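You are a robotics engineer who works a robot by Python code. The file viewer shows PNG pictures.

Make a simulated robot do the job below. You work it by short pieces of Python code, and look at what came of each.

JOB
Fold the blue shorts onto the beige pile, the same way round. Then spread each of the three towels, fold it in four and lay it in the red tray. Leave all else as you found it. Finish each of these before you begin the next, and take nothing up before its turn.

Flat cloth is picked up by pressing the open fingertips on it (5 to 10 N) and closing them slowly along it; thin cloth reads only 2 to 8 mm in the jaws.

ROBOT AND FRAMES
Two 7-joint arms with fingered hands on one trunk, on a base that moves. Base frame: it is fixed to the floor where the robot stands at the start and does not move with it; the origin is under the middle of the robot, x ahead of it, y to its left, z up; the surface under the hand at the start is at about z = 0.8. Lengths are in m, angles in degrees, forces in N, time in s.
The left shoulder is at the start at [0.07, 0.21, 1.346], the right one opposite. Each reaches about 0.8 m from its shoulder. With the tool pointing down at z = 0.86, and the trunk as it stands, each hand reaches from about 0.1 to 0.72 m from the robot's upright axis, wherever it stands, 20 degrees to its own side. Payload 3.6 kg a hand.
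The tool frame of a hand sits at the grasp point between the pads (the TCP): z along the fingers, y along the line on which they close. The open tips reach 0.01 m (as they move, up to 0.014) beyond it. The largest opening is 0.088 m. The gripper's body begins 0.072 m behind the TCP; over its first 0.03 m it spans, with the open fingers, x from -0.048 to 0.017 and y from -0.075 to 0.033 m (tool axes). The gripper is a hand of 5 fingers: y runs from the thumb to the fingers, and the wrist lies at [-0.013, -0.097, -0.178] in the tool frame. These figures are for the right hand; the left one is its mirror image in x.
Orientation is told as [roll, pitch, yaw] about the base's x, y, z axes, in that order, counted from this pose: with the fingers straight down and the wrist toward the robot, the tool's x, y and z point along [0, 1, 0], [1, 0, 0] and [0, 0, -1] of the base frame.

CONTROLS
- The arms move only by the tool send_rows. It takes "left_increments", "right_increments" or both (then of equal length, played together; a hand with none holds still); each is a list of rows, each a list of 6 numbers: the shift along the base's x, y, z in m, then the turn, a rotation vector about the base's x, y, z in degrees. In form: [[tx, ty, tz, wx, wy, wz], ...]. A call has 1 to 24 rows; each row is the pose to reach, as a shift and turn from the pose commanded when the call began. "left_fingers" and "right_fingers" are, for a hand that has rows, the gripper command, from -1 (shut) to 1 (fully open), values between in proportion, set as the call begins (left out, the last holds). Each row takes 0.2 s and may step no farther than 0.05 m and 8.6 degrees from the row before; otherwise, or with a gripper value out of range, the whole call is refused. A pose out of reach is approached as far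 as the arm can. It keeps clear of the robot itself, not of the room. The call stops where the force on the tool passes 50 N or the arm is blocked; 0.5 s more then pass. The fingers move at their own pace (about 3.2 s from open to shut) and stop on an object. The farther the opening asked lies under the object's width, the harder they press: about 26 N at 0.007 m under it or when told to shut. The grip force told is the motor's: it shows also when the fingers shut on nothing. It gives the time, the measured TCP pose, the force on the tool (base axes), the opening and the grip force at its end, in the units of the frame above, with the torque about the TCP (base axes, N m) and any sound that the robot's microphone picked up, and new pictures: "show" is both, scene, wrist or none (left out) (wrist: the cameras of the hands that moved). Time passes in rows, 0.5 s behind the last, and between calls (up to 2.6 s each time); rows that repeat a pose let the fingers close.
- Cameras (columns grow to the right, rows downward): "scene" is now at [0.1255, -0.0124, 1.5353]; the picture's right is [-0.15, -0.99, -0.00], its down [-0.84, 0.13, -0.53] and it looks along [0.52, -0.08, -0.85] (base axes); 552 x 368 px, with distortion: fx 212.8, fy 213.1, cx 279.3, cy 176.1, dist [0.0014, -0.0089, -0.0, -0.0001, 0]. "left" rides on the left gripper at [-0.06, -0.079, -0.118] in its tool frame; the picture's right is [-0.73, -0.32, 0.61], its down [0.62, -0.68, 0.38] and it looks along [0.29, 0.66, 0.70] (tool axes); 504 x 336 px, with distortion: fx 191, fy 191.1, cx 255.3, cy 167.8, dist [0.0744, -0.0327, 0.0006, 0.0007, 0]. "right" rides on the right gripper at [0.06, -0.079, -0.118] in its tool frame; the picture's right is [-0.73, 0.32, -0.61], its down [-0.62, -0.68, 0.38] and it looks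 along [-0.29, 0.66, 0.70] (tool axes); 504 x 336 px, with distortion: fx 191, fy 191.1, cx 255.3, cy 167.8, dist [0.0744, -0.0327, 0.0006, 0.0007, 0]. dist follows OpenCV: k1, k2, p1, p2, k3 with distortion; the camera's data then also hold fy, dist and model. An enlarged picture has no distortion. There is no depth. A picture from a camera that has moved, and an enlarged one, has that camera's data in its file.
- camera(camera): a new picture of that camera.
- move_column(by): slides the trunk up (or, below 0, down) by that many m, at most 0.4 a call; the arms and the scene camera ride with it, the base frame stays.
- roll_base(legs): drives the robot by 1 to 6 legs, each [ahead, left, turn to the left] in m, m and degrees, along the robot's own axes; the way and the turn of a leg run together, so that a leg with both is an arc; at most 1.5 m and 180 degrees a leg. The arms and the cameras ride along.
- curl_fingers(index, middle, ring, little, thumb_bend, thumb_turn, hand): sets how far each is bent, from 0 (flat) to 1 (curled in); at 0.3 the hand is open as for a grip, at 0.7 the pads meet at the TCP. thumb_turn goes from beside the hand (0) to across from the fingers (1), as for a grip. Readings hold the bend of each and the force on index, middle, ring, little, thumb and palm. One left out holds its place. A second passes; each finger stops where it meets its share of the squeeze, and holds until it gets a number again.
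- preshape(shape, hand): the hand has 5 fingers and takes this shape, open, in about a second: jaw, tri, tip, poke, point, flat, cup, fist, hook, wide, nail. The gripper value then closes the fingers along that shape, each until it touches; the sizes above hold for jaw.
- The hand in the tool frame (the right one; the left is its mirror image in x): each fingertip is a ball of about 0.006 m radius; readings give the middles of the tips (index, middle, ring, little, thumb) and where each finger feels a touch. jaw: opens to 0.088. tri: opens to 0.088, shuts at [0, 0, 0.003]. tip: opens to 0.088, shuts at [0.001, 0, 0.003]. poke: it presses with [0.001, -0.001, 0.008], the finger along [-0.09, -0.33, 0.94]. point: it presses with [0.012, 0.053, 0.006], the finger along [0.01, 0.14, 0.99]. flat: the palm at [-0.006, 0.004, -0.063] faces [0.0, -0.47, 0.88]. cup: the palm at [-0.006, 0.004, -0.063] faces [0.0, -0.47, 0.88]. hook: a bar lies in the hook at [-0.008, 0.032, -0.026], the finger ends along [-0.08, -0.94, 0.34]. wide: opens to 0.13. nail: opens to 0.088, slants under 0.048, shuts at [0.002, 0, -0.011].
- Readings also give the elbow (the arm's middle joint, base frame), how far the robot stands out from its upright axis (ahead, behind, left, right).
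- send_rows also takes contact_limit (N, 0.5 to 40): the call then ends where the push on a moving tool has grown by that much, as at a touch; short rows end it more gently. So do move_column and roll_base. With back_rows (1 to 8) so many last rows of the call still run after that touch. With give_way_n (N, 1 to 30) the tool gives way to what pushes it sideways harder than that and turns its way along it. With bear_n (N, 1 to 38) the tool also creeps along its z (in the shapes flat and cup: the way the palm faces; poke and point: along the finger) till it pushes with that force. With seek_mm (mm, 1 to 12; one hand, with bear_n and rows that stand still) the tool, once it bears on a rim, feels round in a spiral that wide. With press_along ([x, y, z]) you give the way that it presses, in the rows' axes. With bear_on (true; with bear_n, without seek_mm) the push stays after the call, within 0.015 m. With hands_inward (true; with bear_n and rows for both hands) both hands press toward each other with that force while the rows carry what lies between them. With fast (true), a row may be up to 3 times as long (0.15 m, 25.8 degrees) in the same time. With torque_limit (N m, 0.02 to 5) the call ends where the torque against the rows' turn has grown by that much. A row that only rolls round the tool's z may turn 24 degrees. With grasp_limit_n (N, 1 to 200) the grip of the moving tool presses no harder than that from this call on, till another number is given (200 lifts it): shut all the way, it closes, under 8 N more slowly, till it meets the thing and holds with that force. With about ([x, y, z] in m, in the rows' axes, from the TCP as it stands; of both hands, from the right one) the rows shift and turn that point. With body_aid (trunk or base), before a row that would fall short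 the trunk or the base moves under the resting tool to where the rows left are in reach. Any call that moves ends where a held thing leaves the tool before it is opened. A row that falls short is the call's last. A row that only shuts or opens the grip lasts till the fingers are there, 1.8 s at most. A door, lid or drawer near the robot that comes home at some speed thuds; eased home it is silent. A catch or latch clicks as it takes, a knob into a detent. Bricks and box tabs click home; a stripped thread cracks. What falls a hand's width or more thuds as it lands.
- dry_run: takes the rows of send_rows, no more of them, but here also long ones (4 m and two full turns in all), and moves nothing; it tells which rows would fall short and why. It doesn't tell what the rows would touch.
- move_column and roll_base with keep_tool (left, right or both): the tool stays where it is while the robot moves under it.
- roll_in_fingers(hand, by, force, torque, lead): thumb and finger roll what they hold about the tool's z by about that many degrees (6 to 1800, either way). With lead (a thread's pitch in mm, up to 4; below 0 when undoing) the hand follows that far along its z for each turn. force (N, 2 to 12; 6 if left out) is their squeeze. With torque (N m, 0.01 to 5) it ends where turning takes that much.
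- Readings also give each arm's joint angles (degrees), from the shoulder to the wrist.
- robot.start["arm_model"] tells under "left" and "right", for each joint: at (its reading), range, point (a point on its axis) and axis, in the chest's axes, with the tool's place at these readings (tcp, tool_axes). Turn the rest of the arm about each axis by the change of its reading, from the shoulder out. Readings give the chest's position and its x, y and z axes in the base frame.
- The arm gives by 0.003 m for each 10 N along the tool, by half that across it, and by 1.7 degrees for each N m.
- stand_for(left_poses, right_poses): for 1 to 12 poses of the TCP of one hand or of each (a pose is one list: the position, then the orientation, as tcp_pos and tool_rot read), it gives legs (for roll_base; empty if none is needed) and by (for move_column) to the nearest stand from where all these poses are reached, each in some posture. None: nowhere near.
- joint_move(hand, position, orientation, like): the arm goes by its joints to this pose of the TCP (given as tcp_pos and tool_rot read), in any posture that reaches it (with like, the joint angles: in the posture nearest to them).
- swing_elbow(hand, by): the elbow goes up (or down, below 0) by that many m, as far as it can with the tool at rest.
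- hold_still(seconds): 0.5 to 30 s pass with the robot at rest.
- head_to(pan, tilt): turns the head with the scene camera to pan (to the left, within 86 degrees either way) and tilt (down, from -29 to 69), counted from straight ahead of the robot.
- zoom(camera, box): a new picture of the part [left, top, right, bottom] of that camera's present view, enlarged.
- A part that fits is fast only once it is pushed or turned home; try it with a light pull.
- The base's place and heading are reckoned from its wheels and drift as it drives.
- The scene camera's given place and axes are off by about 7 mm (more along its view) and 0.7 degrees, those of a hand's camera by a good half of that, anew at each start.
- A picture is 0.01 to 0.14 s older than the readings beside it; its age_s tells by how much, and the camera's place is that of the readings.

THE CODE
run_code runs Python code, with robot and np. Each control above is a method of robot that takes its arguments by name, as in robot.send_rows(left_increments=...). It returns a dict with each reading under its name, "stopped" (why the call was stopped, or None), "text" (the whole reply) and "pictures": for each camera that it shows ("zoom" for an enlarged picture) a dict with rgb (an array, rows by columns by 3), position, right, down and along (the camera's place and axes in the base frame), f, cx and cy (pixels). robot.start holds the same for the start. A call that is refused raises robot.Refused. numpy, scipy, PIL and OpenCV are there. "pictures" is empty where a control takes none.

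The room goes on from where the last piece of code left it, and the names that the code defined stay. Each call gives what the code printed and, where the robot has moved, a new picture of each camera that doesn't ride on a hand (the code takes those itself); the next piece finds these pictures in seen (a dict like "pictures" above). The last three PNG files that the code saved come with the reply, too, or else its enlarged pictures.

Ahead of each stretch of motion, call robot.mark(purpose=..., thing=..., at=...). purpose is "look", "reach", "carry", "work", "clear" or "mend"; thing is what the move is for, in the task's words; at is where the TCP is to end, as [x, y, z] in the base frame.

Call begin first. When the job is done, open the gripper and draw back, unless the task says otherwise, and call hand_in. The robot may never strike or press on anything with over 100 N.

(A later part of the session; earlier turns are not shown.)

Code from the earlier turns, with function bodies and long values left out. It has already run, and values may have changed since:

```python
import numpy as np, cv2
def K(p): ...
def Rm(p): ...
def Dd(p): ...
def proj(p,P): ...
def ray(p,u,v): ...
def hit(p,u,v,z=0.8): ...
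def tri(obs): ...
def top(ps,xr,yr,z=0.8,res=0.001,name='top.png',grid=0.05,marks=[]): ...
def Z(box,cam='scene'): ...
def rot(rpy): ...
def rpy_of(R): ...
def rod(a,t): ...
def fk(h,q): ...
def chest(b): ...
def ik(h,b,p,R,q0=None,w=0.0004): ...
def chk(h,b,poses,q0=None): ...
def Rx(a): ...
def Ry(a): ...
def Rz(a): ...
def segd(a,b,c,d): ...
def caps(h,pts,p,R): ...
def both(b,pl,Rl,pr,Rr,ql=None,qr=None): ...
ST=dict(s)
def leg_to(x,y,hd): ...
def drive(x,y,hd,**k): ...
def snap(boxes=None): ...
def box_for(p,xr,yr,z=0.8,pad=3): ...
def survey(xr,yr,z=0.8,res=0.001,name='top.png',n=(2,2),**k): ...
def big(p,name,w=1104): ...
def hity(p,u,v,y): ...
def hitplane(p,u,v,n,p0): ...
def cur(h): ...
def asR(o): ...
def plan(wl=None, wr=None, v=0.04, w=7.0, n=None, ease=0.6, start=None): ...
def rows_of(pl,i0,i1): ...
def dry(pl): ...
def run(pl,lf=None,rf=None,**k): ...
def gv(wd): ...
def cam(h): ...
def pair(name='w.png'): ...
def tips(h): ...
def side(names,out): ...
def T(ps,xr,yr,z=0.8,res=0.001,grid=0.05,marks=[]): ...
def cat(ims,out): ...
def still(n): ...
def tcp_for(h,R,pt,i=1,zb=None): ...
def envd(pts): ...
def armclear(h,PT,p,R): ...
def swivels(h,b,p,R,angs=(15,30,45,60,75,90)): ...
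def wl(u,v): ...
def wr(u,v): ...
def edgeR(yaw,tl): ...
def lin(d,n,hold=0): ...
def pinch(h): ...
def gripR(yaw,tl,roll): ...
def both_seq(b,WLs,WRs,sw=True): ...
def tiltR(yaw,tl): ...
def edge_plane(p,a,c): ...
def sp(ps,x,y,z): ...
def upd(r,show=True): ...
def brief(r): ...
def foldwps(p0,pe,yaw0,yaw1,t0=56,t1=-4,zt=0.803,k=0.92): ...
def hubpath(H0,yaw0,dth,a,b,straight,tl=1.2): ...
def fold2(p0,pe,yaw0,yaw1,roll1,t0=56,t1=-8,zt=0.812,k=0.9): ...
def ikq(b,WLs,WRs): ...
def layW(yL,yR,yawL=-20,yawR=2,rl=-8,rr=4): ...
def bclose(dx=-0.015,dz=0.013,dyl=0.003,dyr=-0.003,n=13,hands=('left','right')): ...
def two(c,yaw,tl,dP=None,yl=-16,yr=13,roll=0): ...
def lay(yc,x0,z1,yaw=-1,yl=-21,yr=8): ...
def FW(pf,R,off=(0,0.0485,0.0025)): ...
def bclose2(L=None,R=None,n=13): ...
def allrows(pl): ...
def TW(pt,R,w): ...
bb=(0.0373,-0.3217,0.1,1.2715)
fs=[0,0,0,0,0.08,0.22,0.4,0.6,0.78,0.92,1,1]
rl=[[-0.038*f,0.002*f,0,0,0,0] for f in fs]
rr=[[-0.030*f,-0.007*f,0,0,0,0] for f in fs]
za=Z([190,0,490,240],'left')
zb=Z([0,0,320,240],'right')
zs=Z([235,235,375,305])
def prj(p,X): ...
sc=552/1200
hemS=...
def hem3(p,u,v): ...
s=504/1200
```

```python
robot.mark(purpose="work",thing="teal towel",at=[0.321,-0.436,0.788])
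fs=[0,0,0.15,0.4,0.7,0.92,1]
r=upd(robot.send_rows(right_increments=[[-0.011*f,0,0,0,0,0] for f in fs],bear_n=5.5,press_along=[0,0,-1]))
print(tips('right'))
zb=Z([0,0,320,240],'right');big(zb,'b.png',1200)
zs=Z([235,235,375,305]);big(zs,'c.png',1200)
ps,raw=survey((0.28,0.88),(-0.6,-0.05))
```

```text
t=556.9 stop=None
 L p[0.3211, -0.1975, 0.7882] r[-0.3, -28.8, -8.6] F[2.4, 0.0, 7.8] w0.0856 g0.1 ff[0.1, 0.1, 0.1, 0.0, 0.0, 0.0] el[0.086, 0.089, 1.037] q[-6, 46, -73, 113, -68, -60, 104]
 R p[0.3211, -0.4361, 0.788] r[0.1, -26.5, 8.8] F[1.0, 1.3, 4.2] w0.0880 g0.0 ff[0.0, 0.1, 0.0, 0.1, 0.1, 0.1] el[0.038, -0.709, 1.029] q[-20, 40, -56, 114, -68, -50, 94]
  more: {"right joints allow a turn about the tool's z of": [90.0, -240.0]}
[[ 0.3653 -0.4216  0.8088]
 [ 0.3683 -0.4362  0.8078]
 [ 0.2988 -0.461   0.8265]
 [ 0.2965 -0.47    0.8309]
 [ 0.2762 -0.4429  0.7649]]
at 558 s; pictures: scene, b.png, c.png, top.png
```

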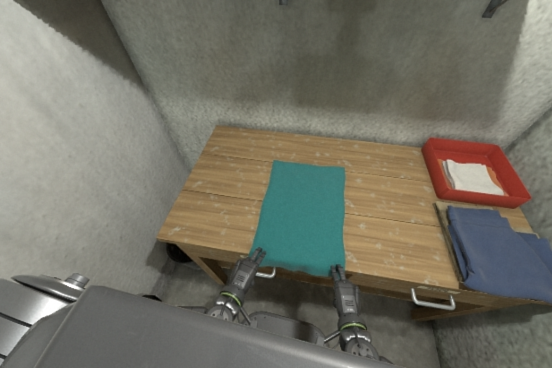

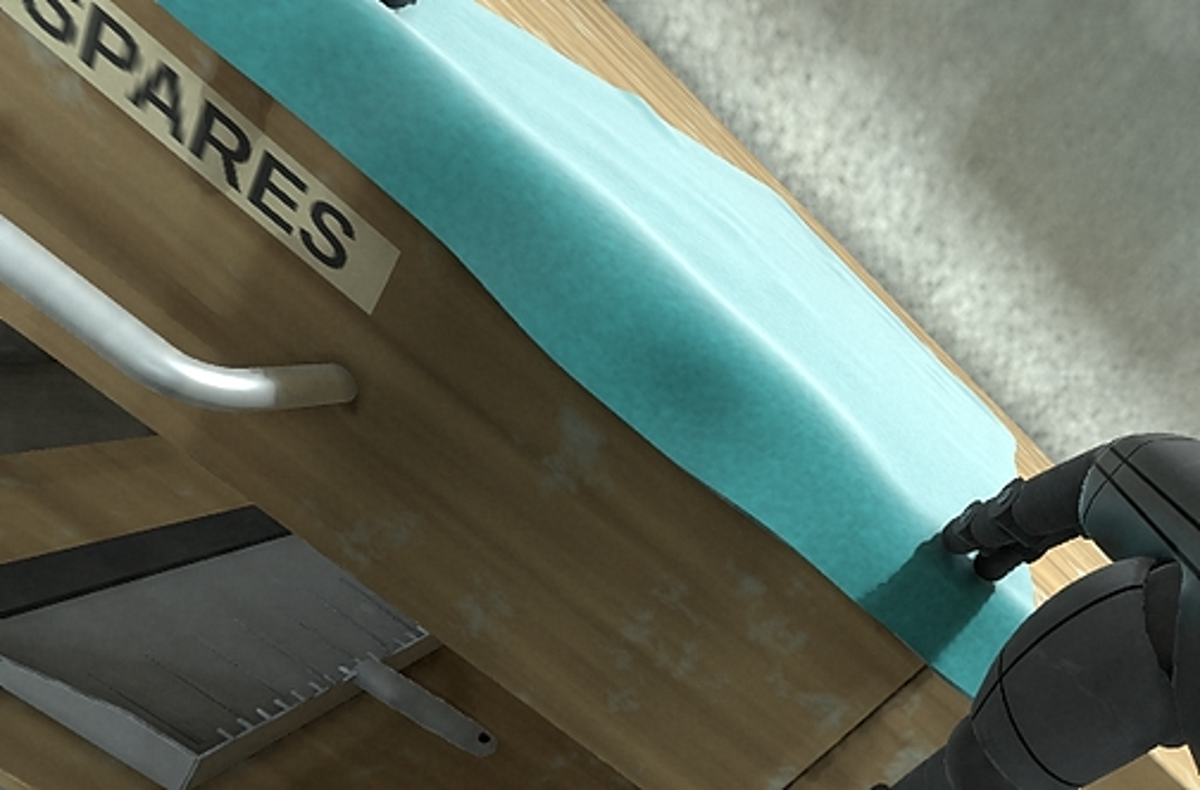

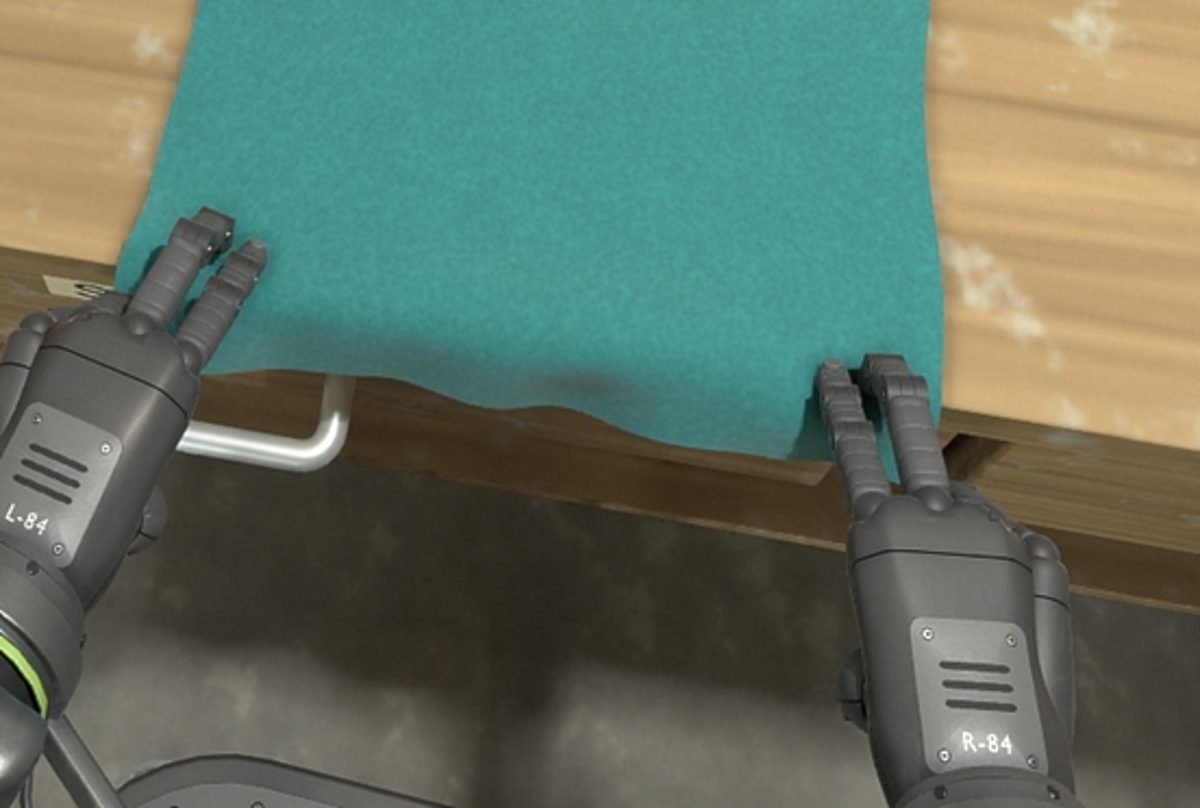

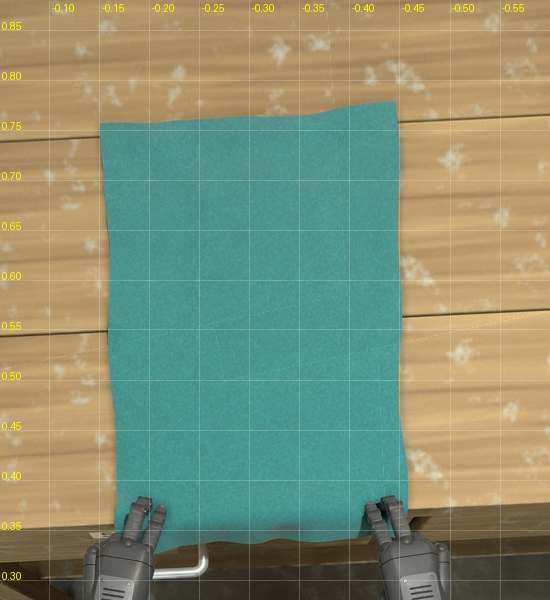

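```python
pL,RL0=cur('left');pR,RR0=cur('right')
RL=edgeR(-9,56);RR=edgeR(9,56)
WL=[(pL+[0.002,0,0.005],edgeR(-9,32)),TW((0.309,-0.187,0.754),edgeR(-9,44),0.088),TW((0.342,-0.189,0.757),RL,0.088)]
WR=[(pR+[0.002,0,0.005],edgeR(9,30)),TW((0.313,-0.440,0.757),edgeR(9,43),0.088),TW((0.352,-0.437,0.761),RR,0.088)]
pl=plan(WL,WR,v=0.016,w=4.5)
t=dry(pl)
for h in ('left','right'):
    P,R=pl[h]
    for i in range(len(P)):
        w=0.088
        print(h,i,np.round(P[i]+R[i]@np.array([0,-(w/2+0.006),0.002]),3),np.round(P[i]+R[i]@np.array([0,(w/2+0.006),0.003]),3))
if 'every row' in t:
    robot.mark(purpose="reach",thing="teal towel",at=[0.372,-0.313,0.802])
    r=run(pl)
    print(tips('left'),tips('right'))
    Lb,Rb=pair()
    zs=Z([235,235,375,305]);big(zs,'c.png',1200)
```

```text
dry N=8: every row is in reach
left 0 [ 0.279 -0.191  0.762] [ 0.366 -0.204  0.81 ]
left 1 [ 0.281 -0.191  0.765] [ 0.366 -0.204  0.815]
left 2 [ 0.285 -0.191  0.763] [ 0.368 -0.204  0.819]
left 3 [ 0.294 -0.189  0.76 ] [ 0.372 -0.201  0.82 ]
left 4 [ 0.304 -0.187  0.756] [ 0.378 -0.199  0.822]
left 5 [ 0.315 -0.187  0.754] [ 0.384 -0.198  0.826]
left 6 [ 0.326 -0.188  0.754] [ 0.389 -0.198  0.831]
left 7 [ 0.335 -0.188  0.756] [ 0.394 -0.198  0.836]
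left 8 [ 0.341 -0.189  0.758] [ 0.397 -0.198  0.84 ]
right 0 [ 0.278 -0.443  0.764] [ 0.367 -0.429  0.808]
right 1 [ 0.28  -0.443  0.766] [ 0.367 -0.429  0.813]
right 2 [ 0.285 -0.442  0.765] [ 0.369 -0.429  0.817]
right 3 [ 0.295 -0.442  0.762] [ 0.375 -0.429  0.821]
right 4 [ 0.308 -0.441  0.759] [ 0.382 -0.429  0.824]
right 5 [ 0.32  -0.439  0.757] [ 0.39  -0.428  0.828]
right 6 [ 0.333 -0.438  0.758] [ 0.397 -0.428  0.834]
right 7 [ 0.344 -0.438  0.76 ] [ 0.403 -0.428  0.84 ]
right 8 [ 0.351 -0.437  0.762] [ 0.407 -0.428  0.844]
t=560.2 stop=None
 L p[0.3673, -0.1922, 0.7969] r[0.9, -55.2, -9.8] F[1.5, 0.6, -0.7] w0.0844 g0.1 ff[0.0, 0.1, 0.0, 0.0, 0.0, 0.0] el[0.1, 0.059, 1.014] q[-3, 39, -74, 92, -100, -70, 129]
 R p[0.3775, -0.4322, 0.8026] r[-0.2, -55.7, 9.2] F[-1.4, 2.1, 1.8] w0.0868 g0.1 ff[0.0, 0.0, 0.1, 0.0, 0.0, 0.1] el[0.069, -0.678, 1.003] q[-11, 33, -60, 92, -108, -61, 130]
  more: {"left joints allow a turn about the tool's z of": [80.0, -170.0], "right joints allow a turn about the tool's z of": [160.0, -150.0]}
[[ 0.3957 -0.2039  0.8362]
 [ 0.3992 -0.1904  0.8366]
 [ 0.3293 -0.1646  0.8187]
 [ 0.3258 -0.1557  0.8215]
 [ 0.3397 -0.1883  0.7551]] [[ 0.4064 -0.4205  0.8412]
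 [ 0.4093 -0.4341  0.8429]
 [ 0.3399 -0.4595  0.8236]
 [ 0.336  -0.4687  0.8257]
 [ 0.3495 -0.4366  0.7603]]
at 560 s; pictures: scene, w.png, c.png
```

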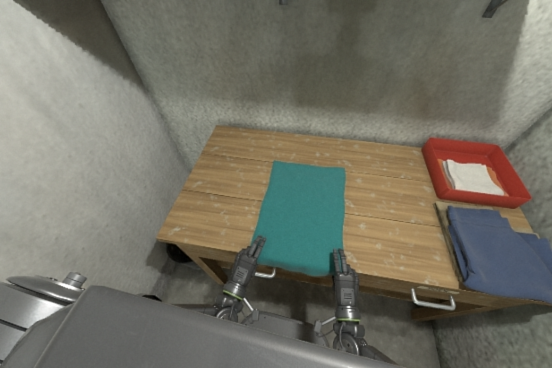

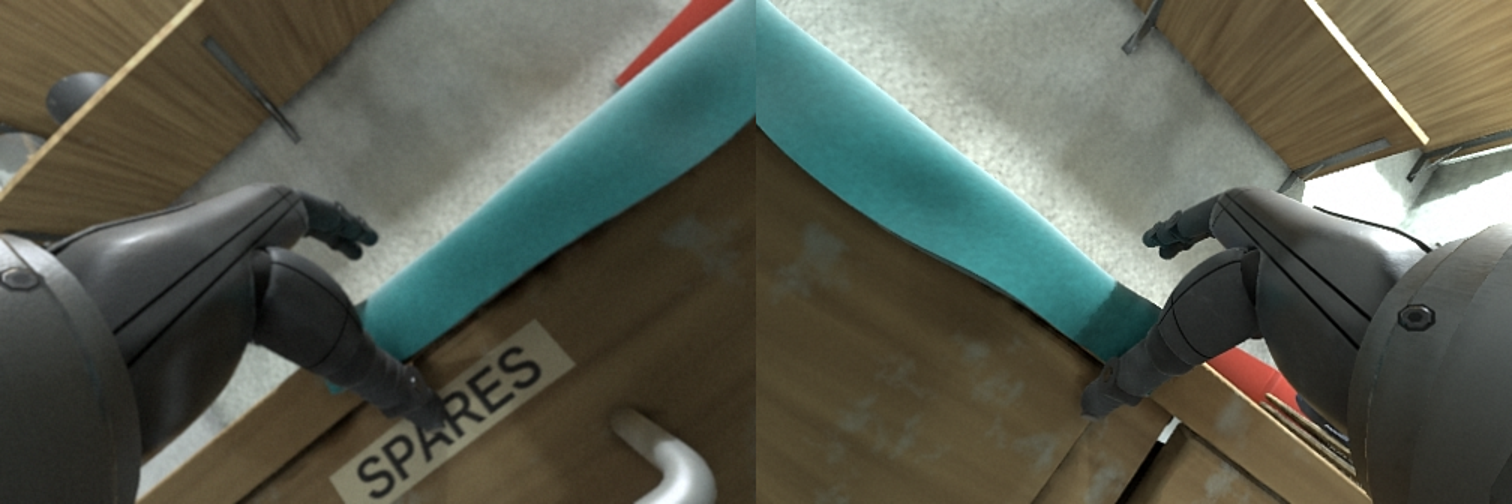

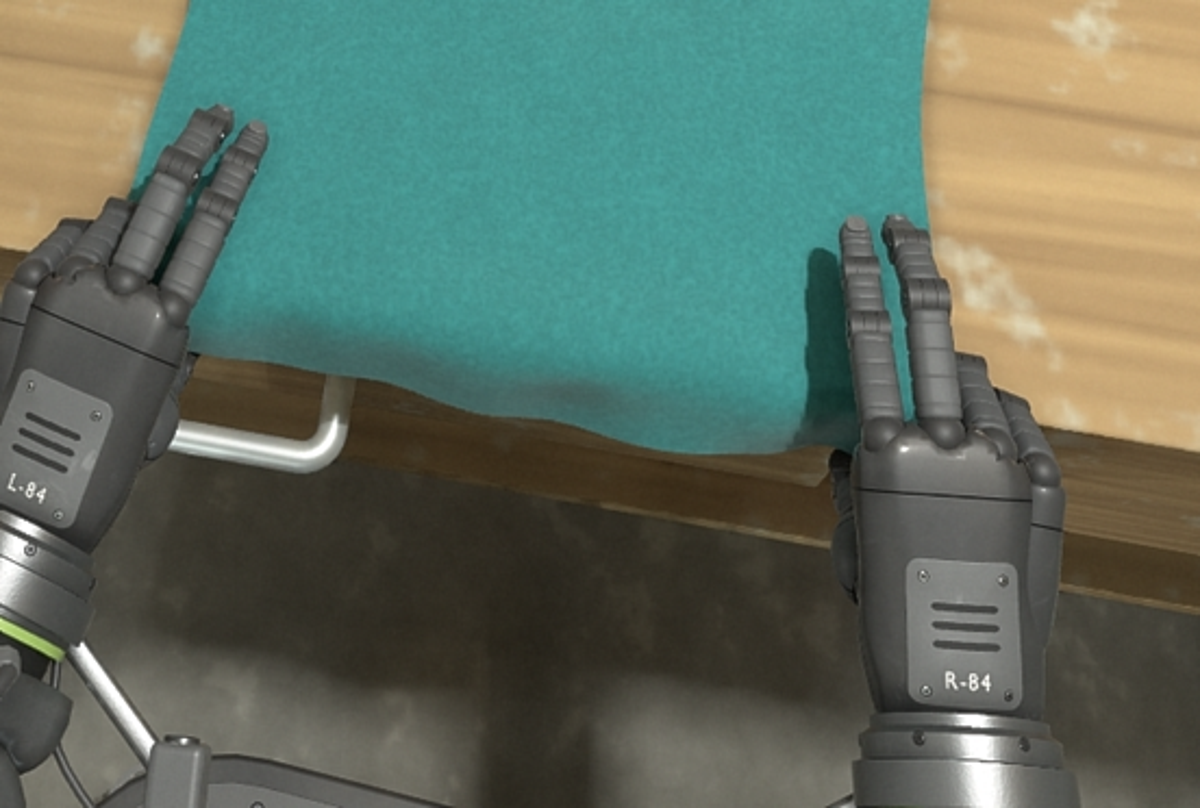

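```python
za=Z([190,170,340,300],'left');zb=Z([170,170,330,300],'right')
big(za,'a.png',1008);big(zb,'b.png',1008)
print(za['position'],zb['position'])
for n,p,h in (('L',za,'left'),('R',zb,'right')):
    print(n,[np.round(np.array(prj(p,x))*2) for x in tips(h)[[0,4]]])
```

```text
[ 0.2173 -0.2284  0.7992] [ 0.2289 -0.3953  0.8035]
L [array([418., -56.]), array([629., 518.])]
R [array([566., -53.]), array([367., 533.])]
at 560 s; pictures: a.png, b.png
```

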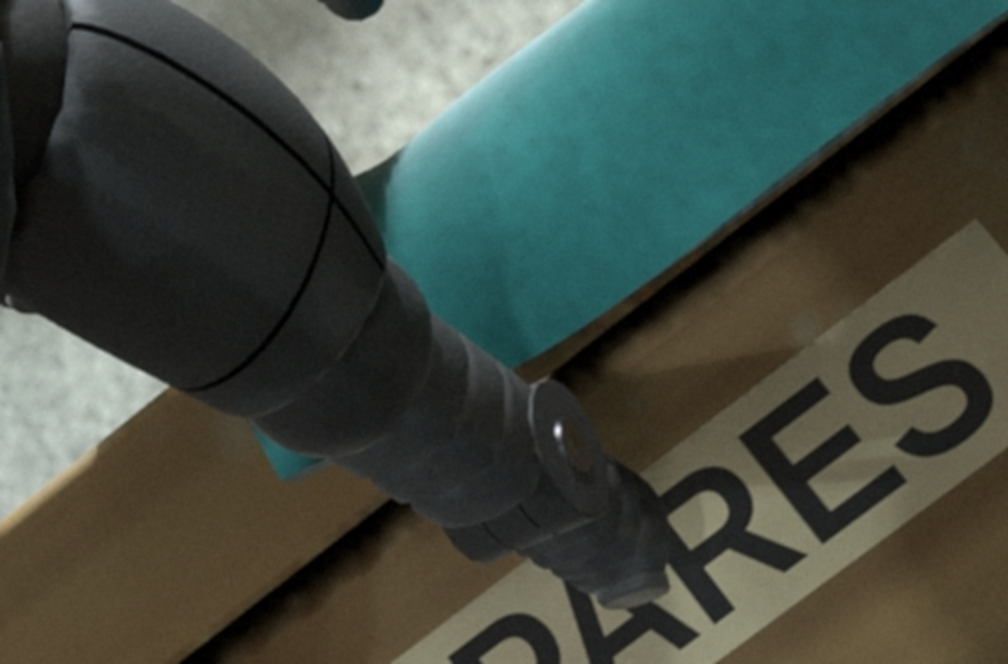

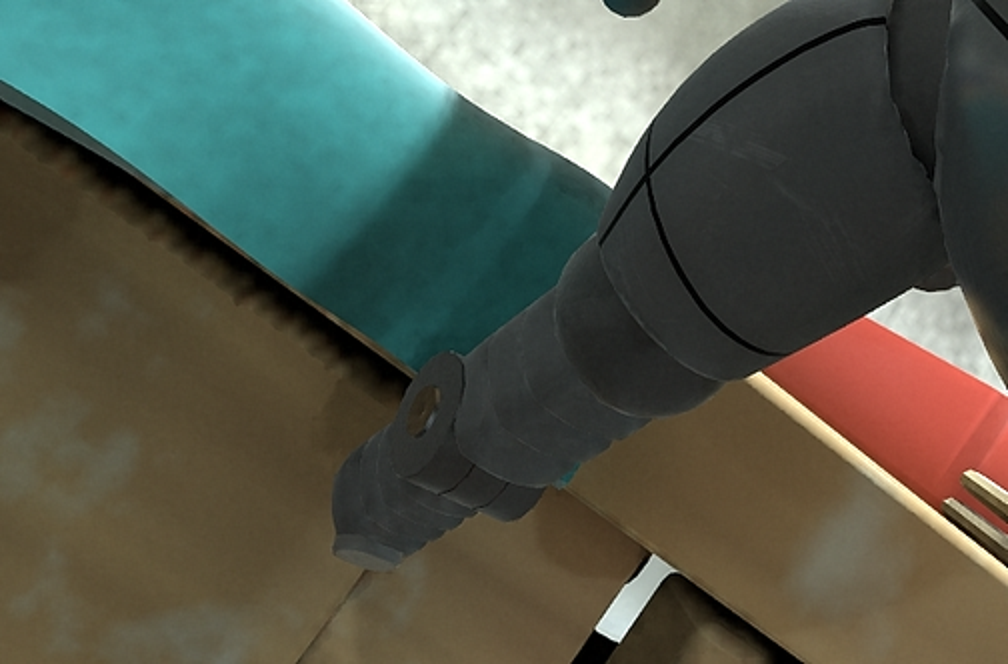

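```python
hemS=np.array([(120,345),(195,352),(260,360),(330,374),(400,387),(480,413),(560,420),(640,443),(690,454),(760,452),(810,446),(840,447),(855,452),(940,462)])*sc
for u,v in [(520,368),(600,315),(750,205),(1000,22)]: print('L',np.round(hem3(za,u/2,v/2),4))
for u,v in [(412,370),(300,290),(170,196),(10,85)]: print('R',np.round(hem3(zb,u/2,v/2),4))
# table edge: lower edge of the top, as seen by hand cams at x=edge
for u,v in [(390,500),(185,660)]: print('L under',np.round(hitplane(za,u/2,v/2,[1,0,0],[0.354,0,0]),4))
for u,v in [(165,392),(0,530)]: print('L top',np.round(hitplane(za,u/2,v/2,[1,0,0],[0.354,0,0]),4))
for u,v in [(570,490),(810,660)]: print('R under',np.round(hitplane(zb,u/2,v/2,[1,0,0],[0.366,0,0]),4))
for u,v in [(760,375),(1000,575)]: print('R top',np.round(hitplane(zb,u/2,v/2,[1,0,0],[0.367,0,0]),4))
print('corner L',np.round(hitplane(za,283/2,480/2,[1,0,0],[0.343,0,0]),4))
print('corner R',np.round(hitplane(zb,565/2,488/2,[1,0,0],[0.352,0,0]),4))
for u,v in [(0,250),(110,265),(950,408),(1200,447)]: print('edge S',np.round(hit(zs,u*sc,v*sc,0.8),4))
```

```text
L [ 0.3386 -0.1892  0.7765]
L [ 0.3405 -0.2005  0.7754]
L [ 0.3428 -0.2228  0.7747]
L [ 0.3438 -0.2585  0.774 ]
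R [ 0.3567 -0.4312  0.7764]
R [ 0.3538 -0.4133  0.7768]
R [ 0.3477 -0.3943  0.7779]
R [ 0.3433 -0.3742  0.7783]
L under [ 0.354  -0.1578  0.77  ]
L under [ 0.354  -0.1181  0.7693]
L top [ 0.354  -0.1393  0.801 ]
L top [ 0.354  -0.1044  0.8003]
R under [ 0.366 -0.462  0.774]
R under [ 0.366  -0.5071  0.7748]
R top [ 0.367  -0.4762  0.8024]
R top [ 0.367  -0.5271  0.801 ]
corner L [ 0.343  -0.1531  0.7824]
corner R [ 0.352  -0.4545  0.7769]
edge S [ 0.3531 -0.1207  0.8   ]
edge S [ 0.3564 -0.1616  0.8   ]
edge S [ 0.3715 -0.4607  0.8   ]
edge S [ 0.3768 -0.5445  0.8   ]
at 560 s; pictures: none, as the robot has not moved
```

```python
p,R=cur('right')
for nm,(u,v),xo in [('IP',(425,408),0.008),('tipcap',(365,552),0.0),('shaft top',(555,290),0.0),('shaft top2',(470,352),0.0),('pad',(350,455),0.0)]:
    X=hitplane(zb,u/2,v/2,R[:,0],p+R[:,0]*xo);print(nm,np.round(X,4),np.round(R.T@(X-p),4))
for tl in (60,64,68):
    pl=plan([TW((0.343,-0.187,0.757),edgeR(-9,tl),0.088)],[TW((0.357,-0.436,0.757),edgeR(9,tl),0.088)]);dry(pl)
```

```text
IP [ 0.3398 -0.4301  0.7776] [ 0.008  -0.0415 -0.0164]
tipcap [ 0.3475 -0.4371  0.7592] [ 0.     -0.053  -0.0007]
shaft top [ 0.3479 -0.4369  0.7955] [-0.     -0.0228 -0.0207]
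shaft top2 [ 0.3561 -0.4356  0.7824] [ 0.     -0.0289 -0.0065]
pad [ 0.3663 -0.4341  0.761 ] [-0.     -0.0408  0.0141]
dry N=1: every row is in reach
dry N=2: every row is in reach
dry N=3: every row is in reach
at 560 s; pictures: scene
```

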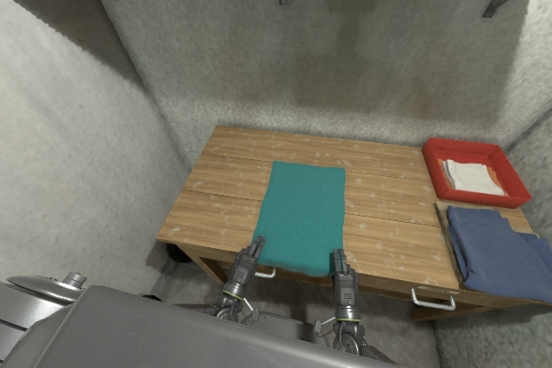

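```python
RL=edgeR(-9,68);RR=edgeR(9,68)
WL=[TW((0.336,-0.187,0.751),edgeR(-9,62),0.073),TW((0.343,-0.187,0.754),RL,0.06)]
WR=[TW((0.345,-0.437,0.752),edgeR(9,62),0.073),TW((0.354,-0.436,0.755),RR,0.06)]
pl=plan(WL,WR,n=6,ease=0.3)
t=dry(pl)
for h in ('left','right'):
    P,R=pl[h]
    for i in range(len(P)):
        w=max(0.06,0.087-0.0055*i)
        print(h,i,np.round(P[i]+R[i]@np.array([0,-(w/2+0.006),0.002]),3),np.round(P[i]+R[i]@np.array([0,(w/2+0.006),0.003]),3))
if 'every row' in t:
    robot.mark(purpose="reach",thing="teal towel",at=[0.36,-0.313,0.79])
    r=run(pl,lf=gv(0.06),rf=gv(0.06))
    print(tips('left'),tips('right'))
    za=Z([190,150,360,290],'left');zb=Z([150,150,330,290],'right')
    big(za,'a.png',1008);big(zb,'b.png',1008)
    zs=Z([235,235,375,305]);big(zs,'c.png',1200)
```

```text
dry N=6: every row is in reach
left 0 [ 0.341 -0.188  0.755] [ 0.398 -0.197  0.836]
left 1 [ 0.338 -0.187  0.754] [ 0.389 -0.196  0.832]
left 2 [ 0.336 -0.187  0.753] [ 0.381 -0.195  0.828]
left 3 [ 0.336 -0.187  0.753] [ 0.375 -0.193  0.825]
left 4 [ 0.338 -0.187  0.754] [ 0.372 -0.192  0.823]
left 5 [ 0.341 -0.187  0.755] [ 0.37  -0.192  0.82 ]
left 6 [ 0.342 -0.187  0.754] [ 0.37  -0.191  0.821]
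right 0 [ 0.352 -0.436  0.761] [ 0.407 -0.427  0.842]
right 1 [ 0.348 -0.437  0.758] [ 0.399 -0.429  0.836]
right 2 [ 0.345 -0.437  0.755] [ 0.39 -0.43  0.83]
right 3 [ 0.345 -0.437  0.754] [ 0.384 -0.431  0.826]
right 4 [ 0.347 -0.437  0.755] [ 0.382 -0.431  0.823]
right 5 [ 0.35  -0.436  0.756] [ 0.38  -0.432  0.821]
right 6 [ 0.353 -0.436  0.755] [ 0.381 -0.432  0.822]
t=562.0 stop=None
 L p[0.3538, -0.1889, 0.7884] r[-0.6, -68.0, -8.6] F[2.4, 0.9, -1.0] w0.0620 g0.0 ff[0.0, 0.0, 0.0, 0.1, 0.1, 0.1] el[0.073, 0.019, 0.993] q[-9, 30, -65, 75, -121, -78, 144]
 R p[0.3644, -0.4348, 0.7896] r[0.2, -68.1, 9.0] F[-0.6, 2.5, 2.3] w0.0600 g0.0 ff[0.1, 0.0, 0.0, 0.0, 0.0, 0.0] el[0.067, -0.643, 0.987] q[-11, 26, -59, 74, -125, -74, 145]
  more: {"left joints allow a turn about the tool's z of": [150.0, -50.0], "right joints allow a turn about the tool's z of": [50.0, -140.0]}
[[ 0.3689 -0.1988  0.8203]
 [ 0.3704 -0.1833  0.8206]
 [ 0.3131 -0.1607  0.8001]
 [ 0.3083 -0.1499  0.8013]
 [ 0.3426 -0.1874  0.7528]] [[ 0.3794 -0.4252  0.8219]
 [ 0.3818 -0.4396  0.8226]
 [ 0.3234 -0.4628  0.8012]
 [ 0.3192 -0.4721  0.802 ]
 [ 0.3536 -0.4367  0.7537]]
at 562 s; pictures: scene, a.png, b.png, c.png
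```

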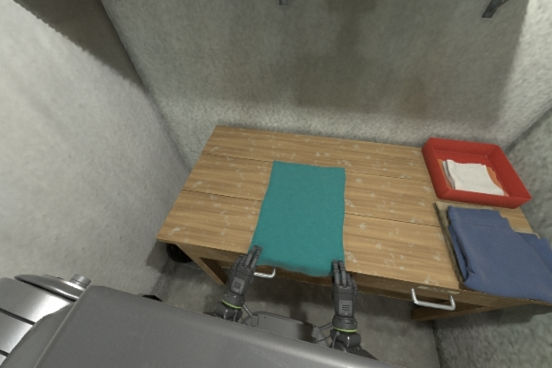

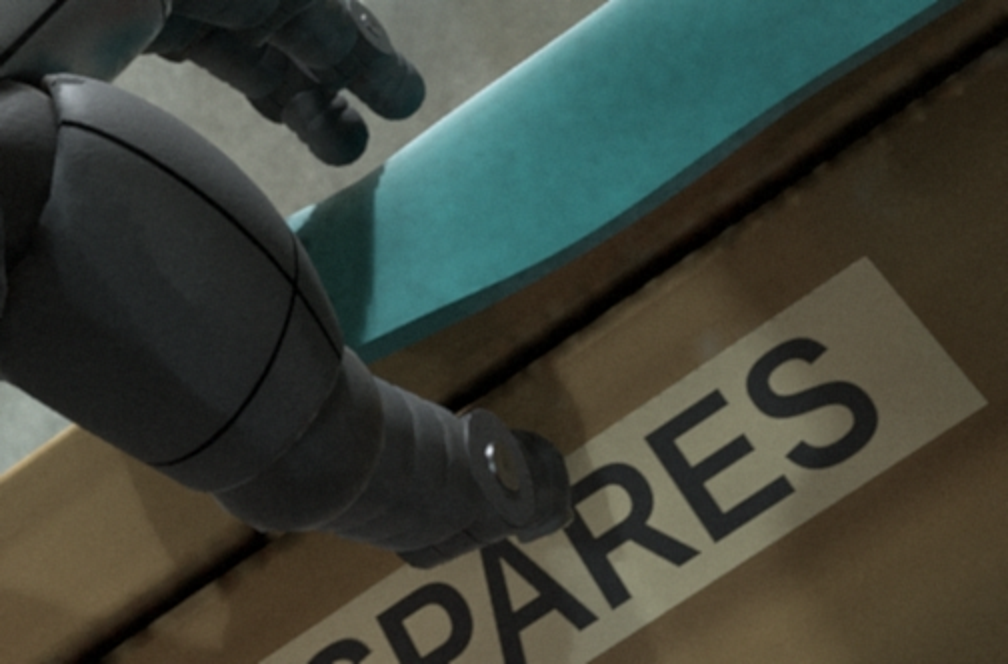

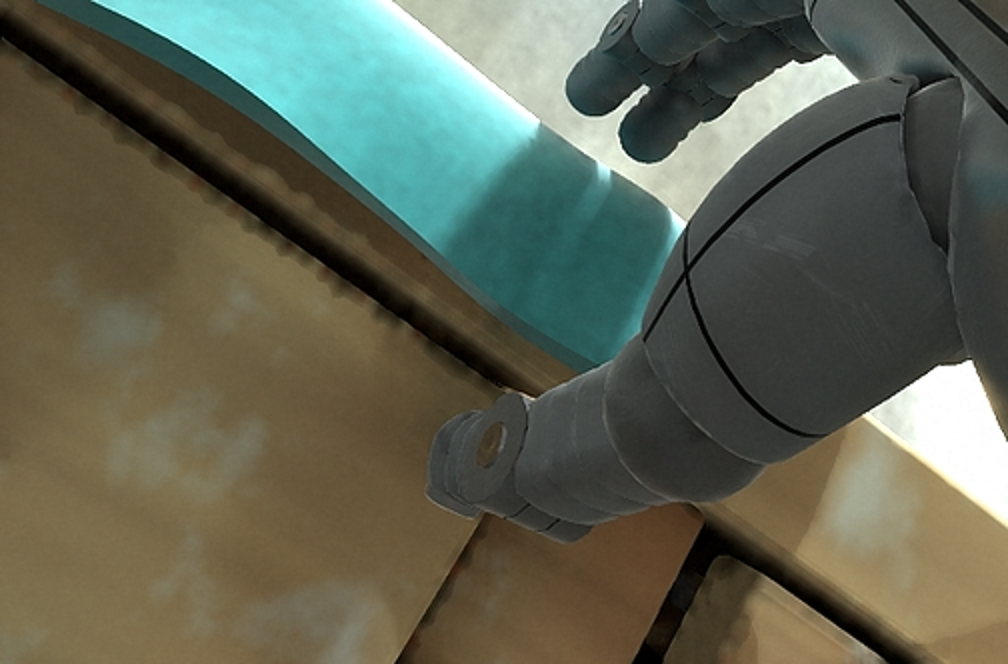

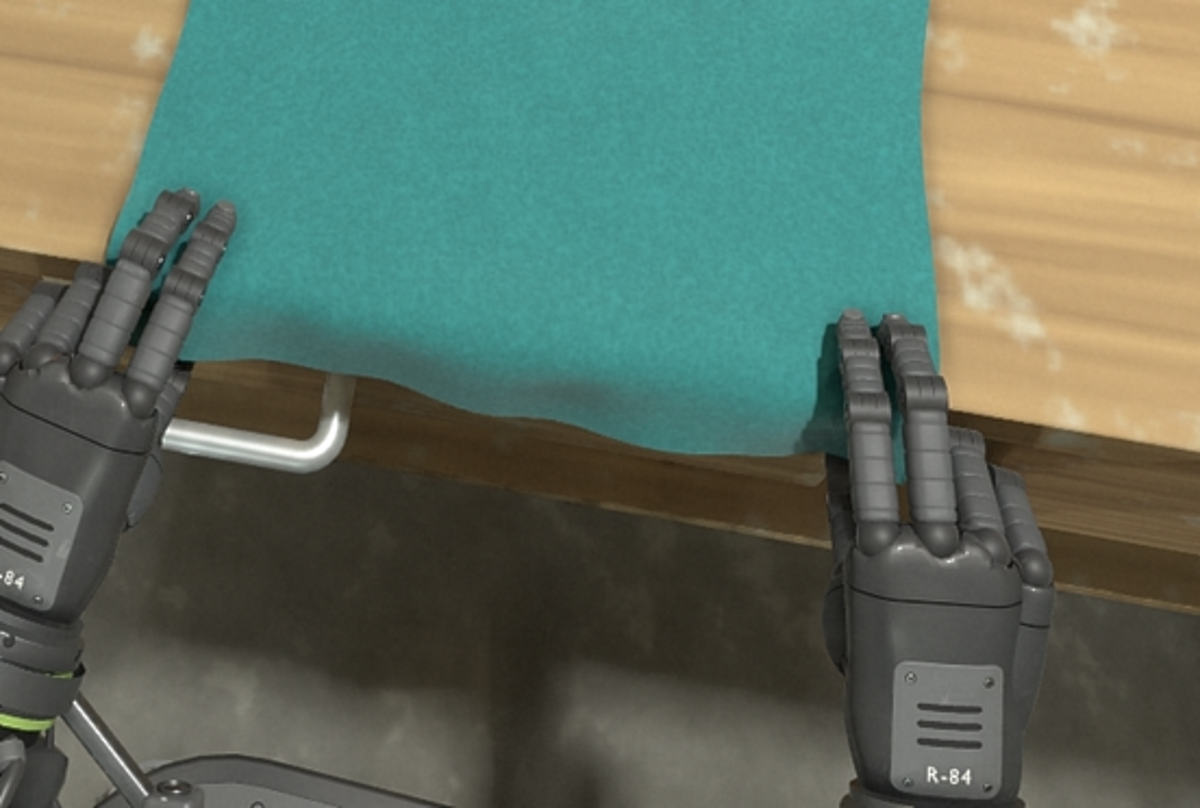

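```python
hemS=np.array([(120,358),(185,361),(260,360),(330,374),(400,387),(480,413),(560,420),(640,443),(690,454),(760,456),(825,453),(850,460),(900,483),(940,490)])*sc
for u,v in [(362,347),(480,290),(620,215),(800,90)]: print('L',np.round(hem3(za,u/2,v/2),4))
for u,v in [(598,362),(520,320),(440,252),(300,135)]: print('R',np.round(hem3(zb,u/2,v/2),4))
```

```text
L [ 0.3324 -0.1791  0.7803]
L [ 0.3364 -0.197   0.7779]
L [ 0.3416 -0.2188  0.7759]
L [ 0.3427 -0.2489  0.776 ]
R [ 0.3507 -0.4439  0.778 ]
R [ 0.3535 -0.4314  0.7768]
R [ 0.3518 -0.4157  0.7779]
R [ 0.3456 -0.3905  0.779 ]
at 562 s; pictures: none, as the robot has not moved
```

```python
def bclose3(spec,n=13):
    kw={}
    for h,(xs,zs_,y1) in spec.items():
        p,R=cur(h); w0=ST[h+'_gripper_width']; m=w0/0.0055
        t0=p+R@np.array([0,-(w0/2+0.006),0.003]); rows=[]
        for i in range(1,n+1):
            f=min(1,(i+0.7)/m); w=w0*(1-f)
            z=t0[2]+(zs_[-1]-t0[2])*f
            x=np.interp(z,[t0[2]]+list(zs_),[t0[0]]+list(xs))
            q,_=TW((x,t0[1]+(y1-t0[1])*f,z),R,w)
            rows.append([float(a) for a in q-p]+[0,0,0])
        kw[h+'_increments']=rows;kw[h+'_fingers']=-1
    return kw
kw=bclose3({'left':([0.3426,0.3415,0.339,0.336],[0.768,0.78,0.795,0.807],-0.187),'right':([0.356,0.355,0.351,0.347],[0.766,0.78,0.795,0.807],-0.437)})
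print(np.round(kw['right_increments'],4)[:,:3])
robot.mark(purpose="reach",thing="teal towel",at=[0.342,-0.313,0.814])
r=upd(robot.send_rows(**kw))
za=Z([190,150,360,290],'left');zb=Z([150,150,330,290],'right')
big(za,'a.png',1008);big(zb,'b.png',1008)
ps,raw=survey((0.28,0.88),(-0.6,-0.05))
```

```text
[[-0.0002 -0.0004  0.0038]
 [-0.0008 -0.0006  0.006 ]
 [-0.0021 -0.0008  0.0082]
 [-0.0035 -0.001   0.0104]
 [-0.0052 -0.0012  0.0126]
 [-0.0075 -0.0014  0.0148]
 [-0.0098 -0.0016  0.017 ]
 [-0.0122 -0.0018  0.0192]
 [-0.0148 -0.002   0.0214]
 [-0.0174 -0.0023  0.0236]
 [-0.0179 -0.0023  0.0241]
 [-0.0179 -0.0023  0.0241]
 [-0.0179 -0.0023  0.0241]]
t=565.1 stop=None
 L p[0.336, -0.1868, 0.813] r[-0.6, -68.0, -8.6] F[2.5, -0.2, -0.8] w0.0000 g26.2 ff[0.0, 0.1, 0.1, 0.0, 0.1, 0.0] el[0.03, 0.024, 1.004] q[-19, 30, -53, 84, -129, -72, 144]
 R p[0.3471, -0.4373, 0.8144] r[0.0, -68.1, 9.2] F[-0.3, 2.3, 2.8] w0.0000 g26.2 ff[0.0, 0.0, 0.1, 0.0, 0.0, 0.0] el[0.042, -0.657, 0.998] q[-17, 29, -55, 83, -127, -71, 142]
  more: {'left_mean force': [2.46, 0.19, -1.12], 'right_mean force': [-0.25, 2.47, 1.9], "left joints allow a turn about the tool's z of": [140.0, -60.0], "right joints allow a turn about the tool's z of": [60.0, -140.0]}
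at 565 s; pictures: scene, a.png, b.png, top.png
```

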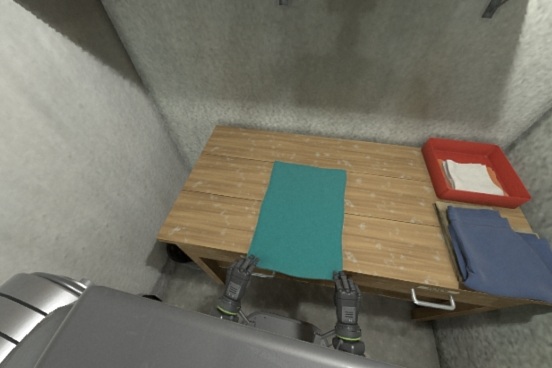

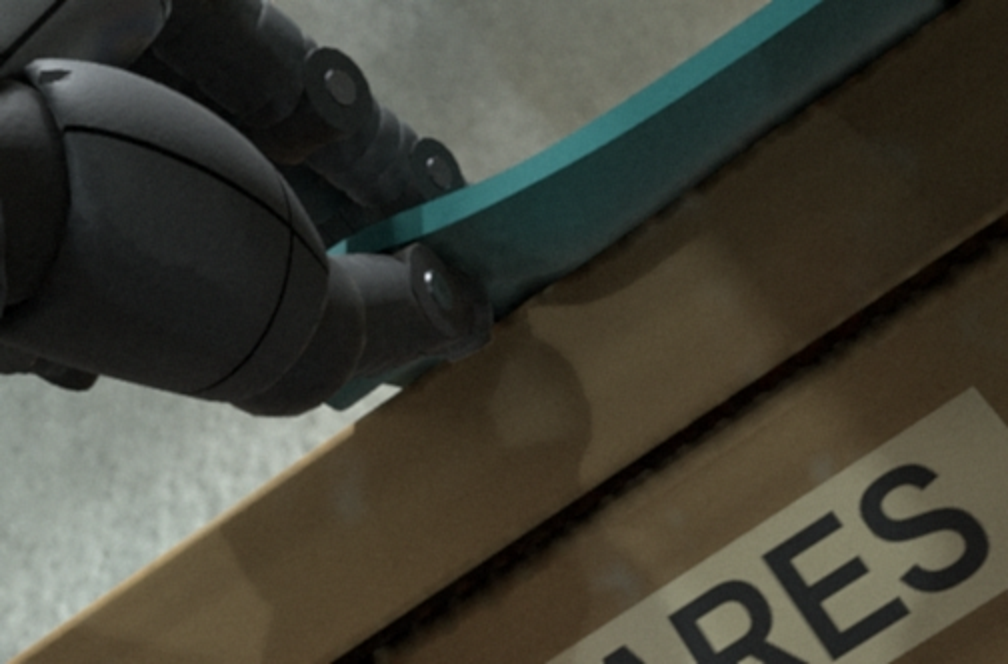

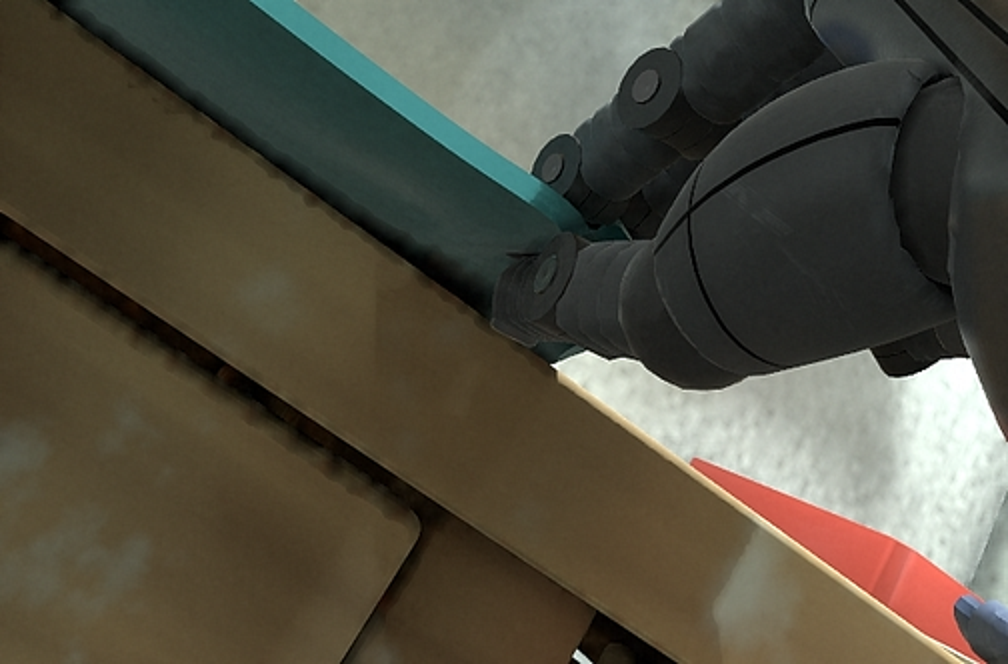

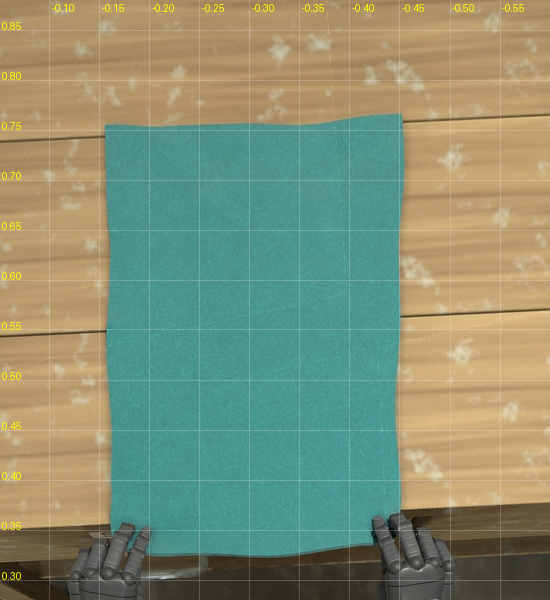

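```python
pL,_=cur('left');pR,_=cur('right')
WL=fold2(pL,(0.723,-0.183,0.828),-9,-9,0,t0=60,t1=-8,zt=0.808,k=0.95)
WR=fold2(pR,(0.734,-0.437,0.828),9,9,0,t0=60,t1=-8,zt=0.808,k=0.95)
for a,b in zip(WL,WR): print(np.round(a[0],3),np.round(rpy_of(a[1])),np.round(b[0],3))
pl=plan(WL,WR,v=0.035,w=6.5)
t=dry(pl)
print(bb, ST['chest position'])
```

```text
[ 0.382 -0.186  0.859] [  0. -50.  -9.] [ 0.394 -0.437  0.859]
[ 0.452 -0.186  0.926] [ -0. -34.  -9.] [ 0.463 -0.437  0.926]
[ 0.53  -0.185  0.989] [ -0. -18.  -9.] [ 0.541 -0.437  0.989]
[ 0.607 -0.184  0.941] [ 0. -1. -9.] [ 0.618 -0.437  0.941]
[ 0.677 -0.183  0.885] [ 0.  5. -9.] [ 0.688 -0.437  0.885]
[ 0.723 -0.183  0.828] [ 0.  8. -9.] [ 0.734 -0.437  0.828]
dry N=19: left hand would fall short: row 19 (row 19: the arm is stretched; short by 0.007 m and 0.0 degrees; the last pose is in reach with the trunk moved by -0.05 m; with body_aid the robot looks for a place from which the rows are in reach)
right hand would fall short: row 18, 19 (row 18: the arm is stretched; short by 0.003 m and 0.0 degrees; the last pose is in reach with the trunk moved by -0.05 m; with body_aid the robot looks for a place from which the rows are in reach)
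(0.0373, -0.3217, 0.1, 1.2715) [0.0357, -0.3207, 1.2715]
at 565 s; pictures: scene
```

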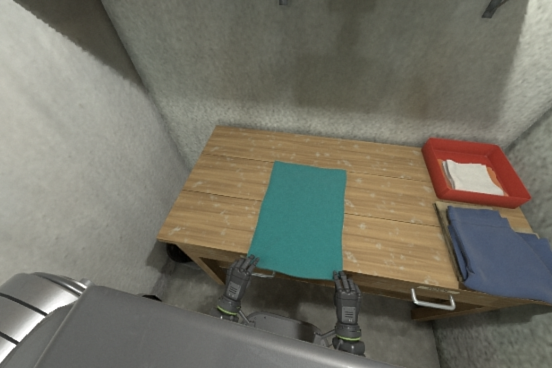

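```python
WL2=WL[:3]+[((0.598,-0.184,0.972),edgeR(-9,4)),((0.655,-0.183,0.938),edgeR(-9,-4))]
WR2=WR[:3]+[((0.609,-0.437,0.972),edgeR(9,4)),((0.666,-0.437,0.938),edgeR(9,-4))]
pl=plan(WL2,WR2,v=0.035,w=6.5)
t=dry(pl)
if 'every row' in t:
    robot.mark(purpose="work",thing="teal towel",at=[0.728,-0.31,0.828])
    r=run(pl)
    if not r['stopped']:
        r=upd(robot.move_column(by=-0.046)); print(r['chest position'])
    Lb,Rb=pair()
    ps,raw=survey((0.35,0.88),(-0.6,-0.05))
```

```text
dry N=15: every row is in reach
t=568.6 stop=None
 L p[0.6555, -0.1842, 0.9387] r[-0.1, 4.2, -9.2] F[0.0, -2.6, 0.3] w0.0000 g26.3 ff[0.0, 0.0, 0.0, 0.1, 0.0, 0.1] el[0.328, 0.001, 1.091] q[47, 25, -48, 82, 33, -71, 30]
 R p[0.6661, -0.4356, 0.9379] r[-0.1, 4.1, 9.1] F[0.0, 2.7, -0.4] w0.0000 g26.3 ff[0.1, 0.0, 0.0, 0.0, 0.0, 0.1] el[0.338, -0.62, 1.089] q[48, 21, -47, 78, 30, -72, 29]
  more: {"left joints allow a turn about the tool's z of": [80.0, -90.0], "right joints allow a turn about the tool's z of": [80.0, -70.0]}
t=569.9 stop=None
 L p[0.6555, -0.1842, 0.8934] r[0.0, 4.0, -9.2] F[-0.3, -2.7, 0.2] w0.0000 g26.2 ff[0.1, 0.0, 0.1, 0.1, 0.0, 0.0] el[0.328, 0.002, 1.045] q[47, 25, -48, 82, 33, -71, 30]
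 R p[0.6659, -0.4357, 0.8927] r[-0.2, 3.9, 9.1] F[-0.5, 2.5, 0.2] w0.0000 g26.2 ff[0.1, 0.1, 0.0, 0.0, 0.0, 0.1] el[0.338, -0.621, 1.043] q[48, 21, -47, 78, 30, -72, 30]
[0.0394, -0.3208, 1.225]
at 570 s; pictures: scene, w.png, top.png
```

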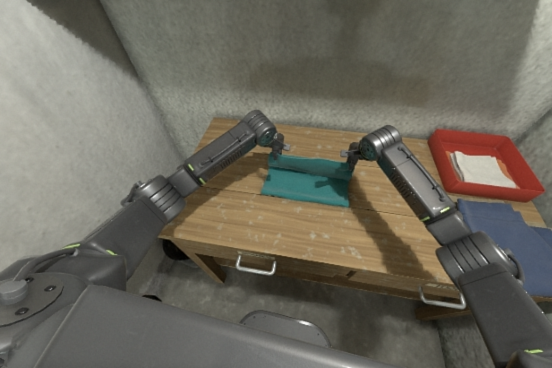

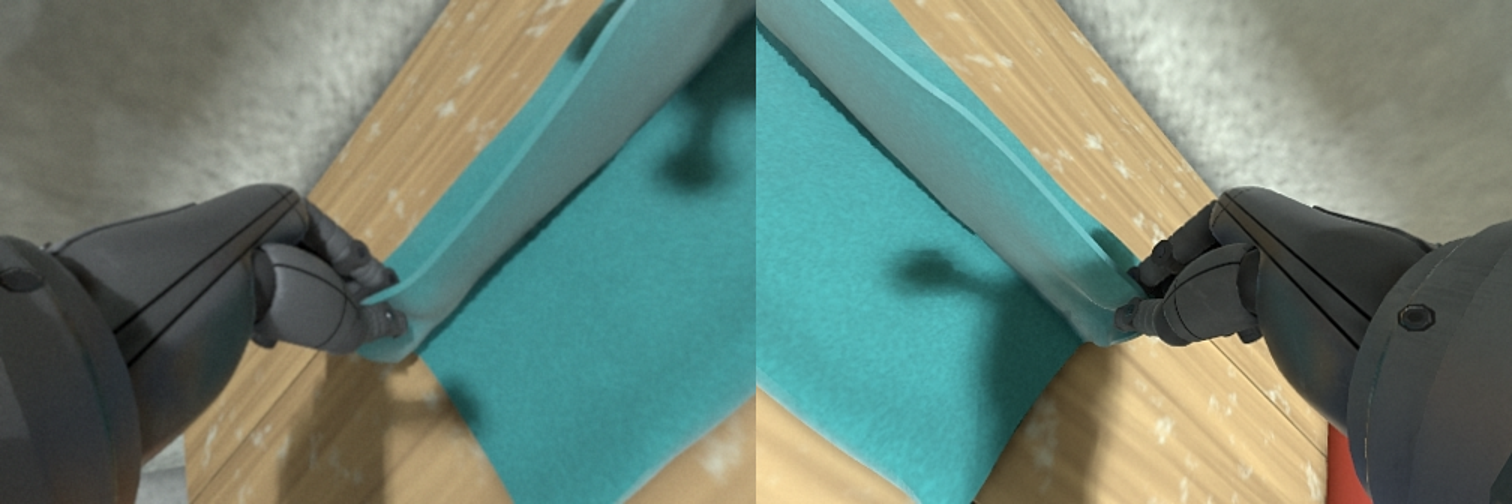

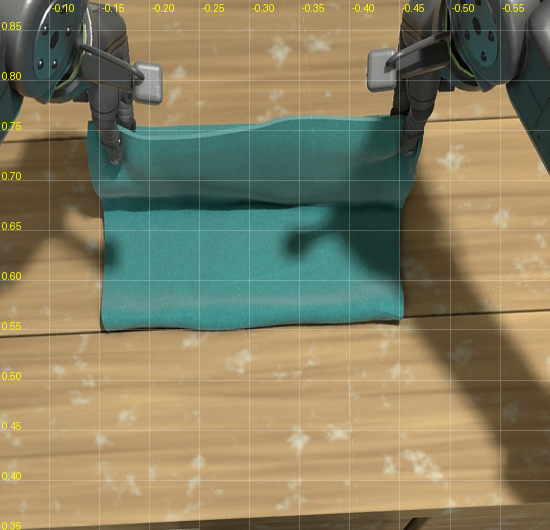

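```python
WL=[((0.695,-0.184,0.866),edgeR(-9,-6)),((0.723,-0.184,0.829),edgeR(-9,-8))]
WR=[((0.706,-0.435,0.866),edgeR(9,-6)),((0.734,-0.435,0.829),edgeR(9,-8))]
pl=plan(WL,WR,v=0.022,w=5)
t=dry(pl)
if 'every row' in t:
    r=run(pl)
    Lb,Rb=pair()
    ps,raw=survey((0.45,0.88),(-0.6,-0.05),z=0.805,res=0.0006)
```

```text
dry N=5: every row is in reach
t=571.4 stop=None
 L p[0.724, -0.184, 0.8279] r[-0.1, 7.8, -8.7] F[-0.5, -2.6, 0.9] w0.0000 g26.3 ff[0.0, 0.0, 0.0, 0.0, 0.1, 0.0] el[0.374, -0.087, 1.078] q[58, 8, -48, 36, 38, -54, 12]
 R p[0.7365, -0.4346, 0.8265] r[0.0, 8.3, 8.8] F[-0.6, 2.3, 0.4] w0.0000 g26.0 ff[0.1, 0.0, 0.0, 0.0, 0.0, 0.0] el[0.391, -0.503, 1.11] q[64, -1, -46, 16, 38, -47, 6]
  more: {"left joints allow a turn about the tool's z of": [20.0, -30.0], "right joints allow a turn about the tool's z of": [10.0, 0.0]}
at 571 s; pictures: scene, w.png, top.png
```

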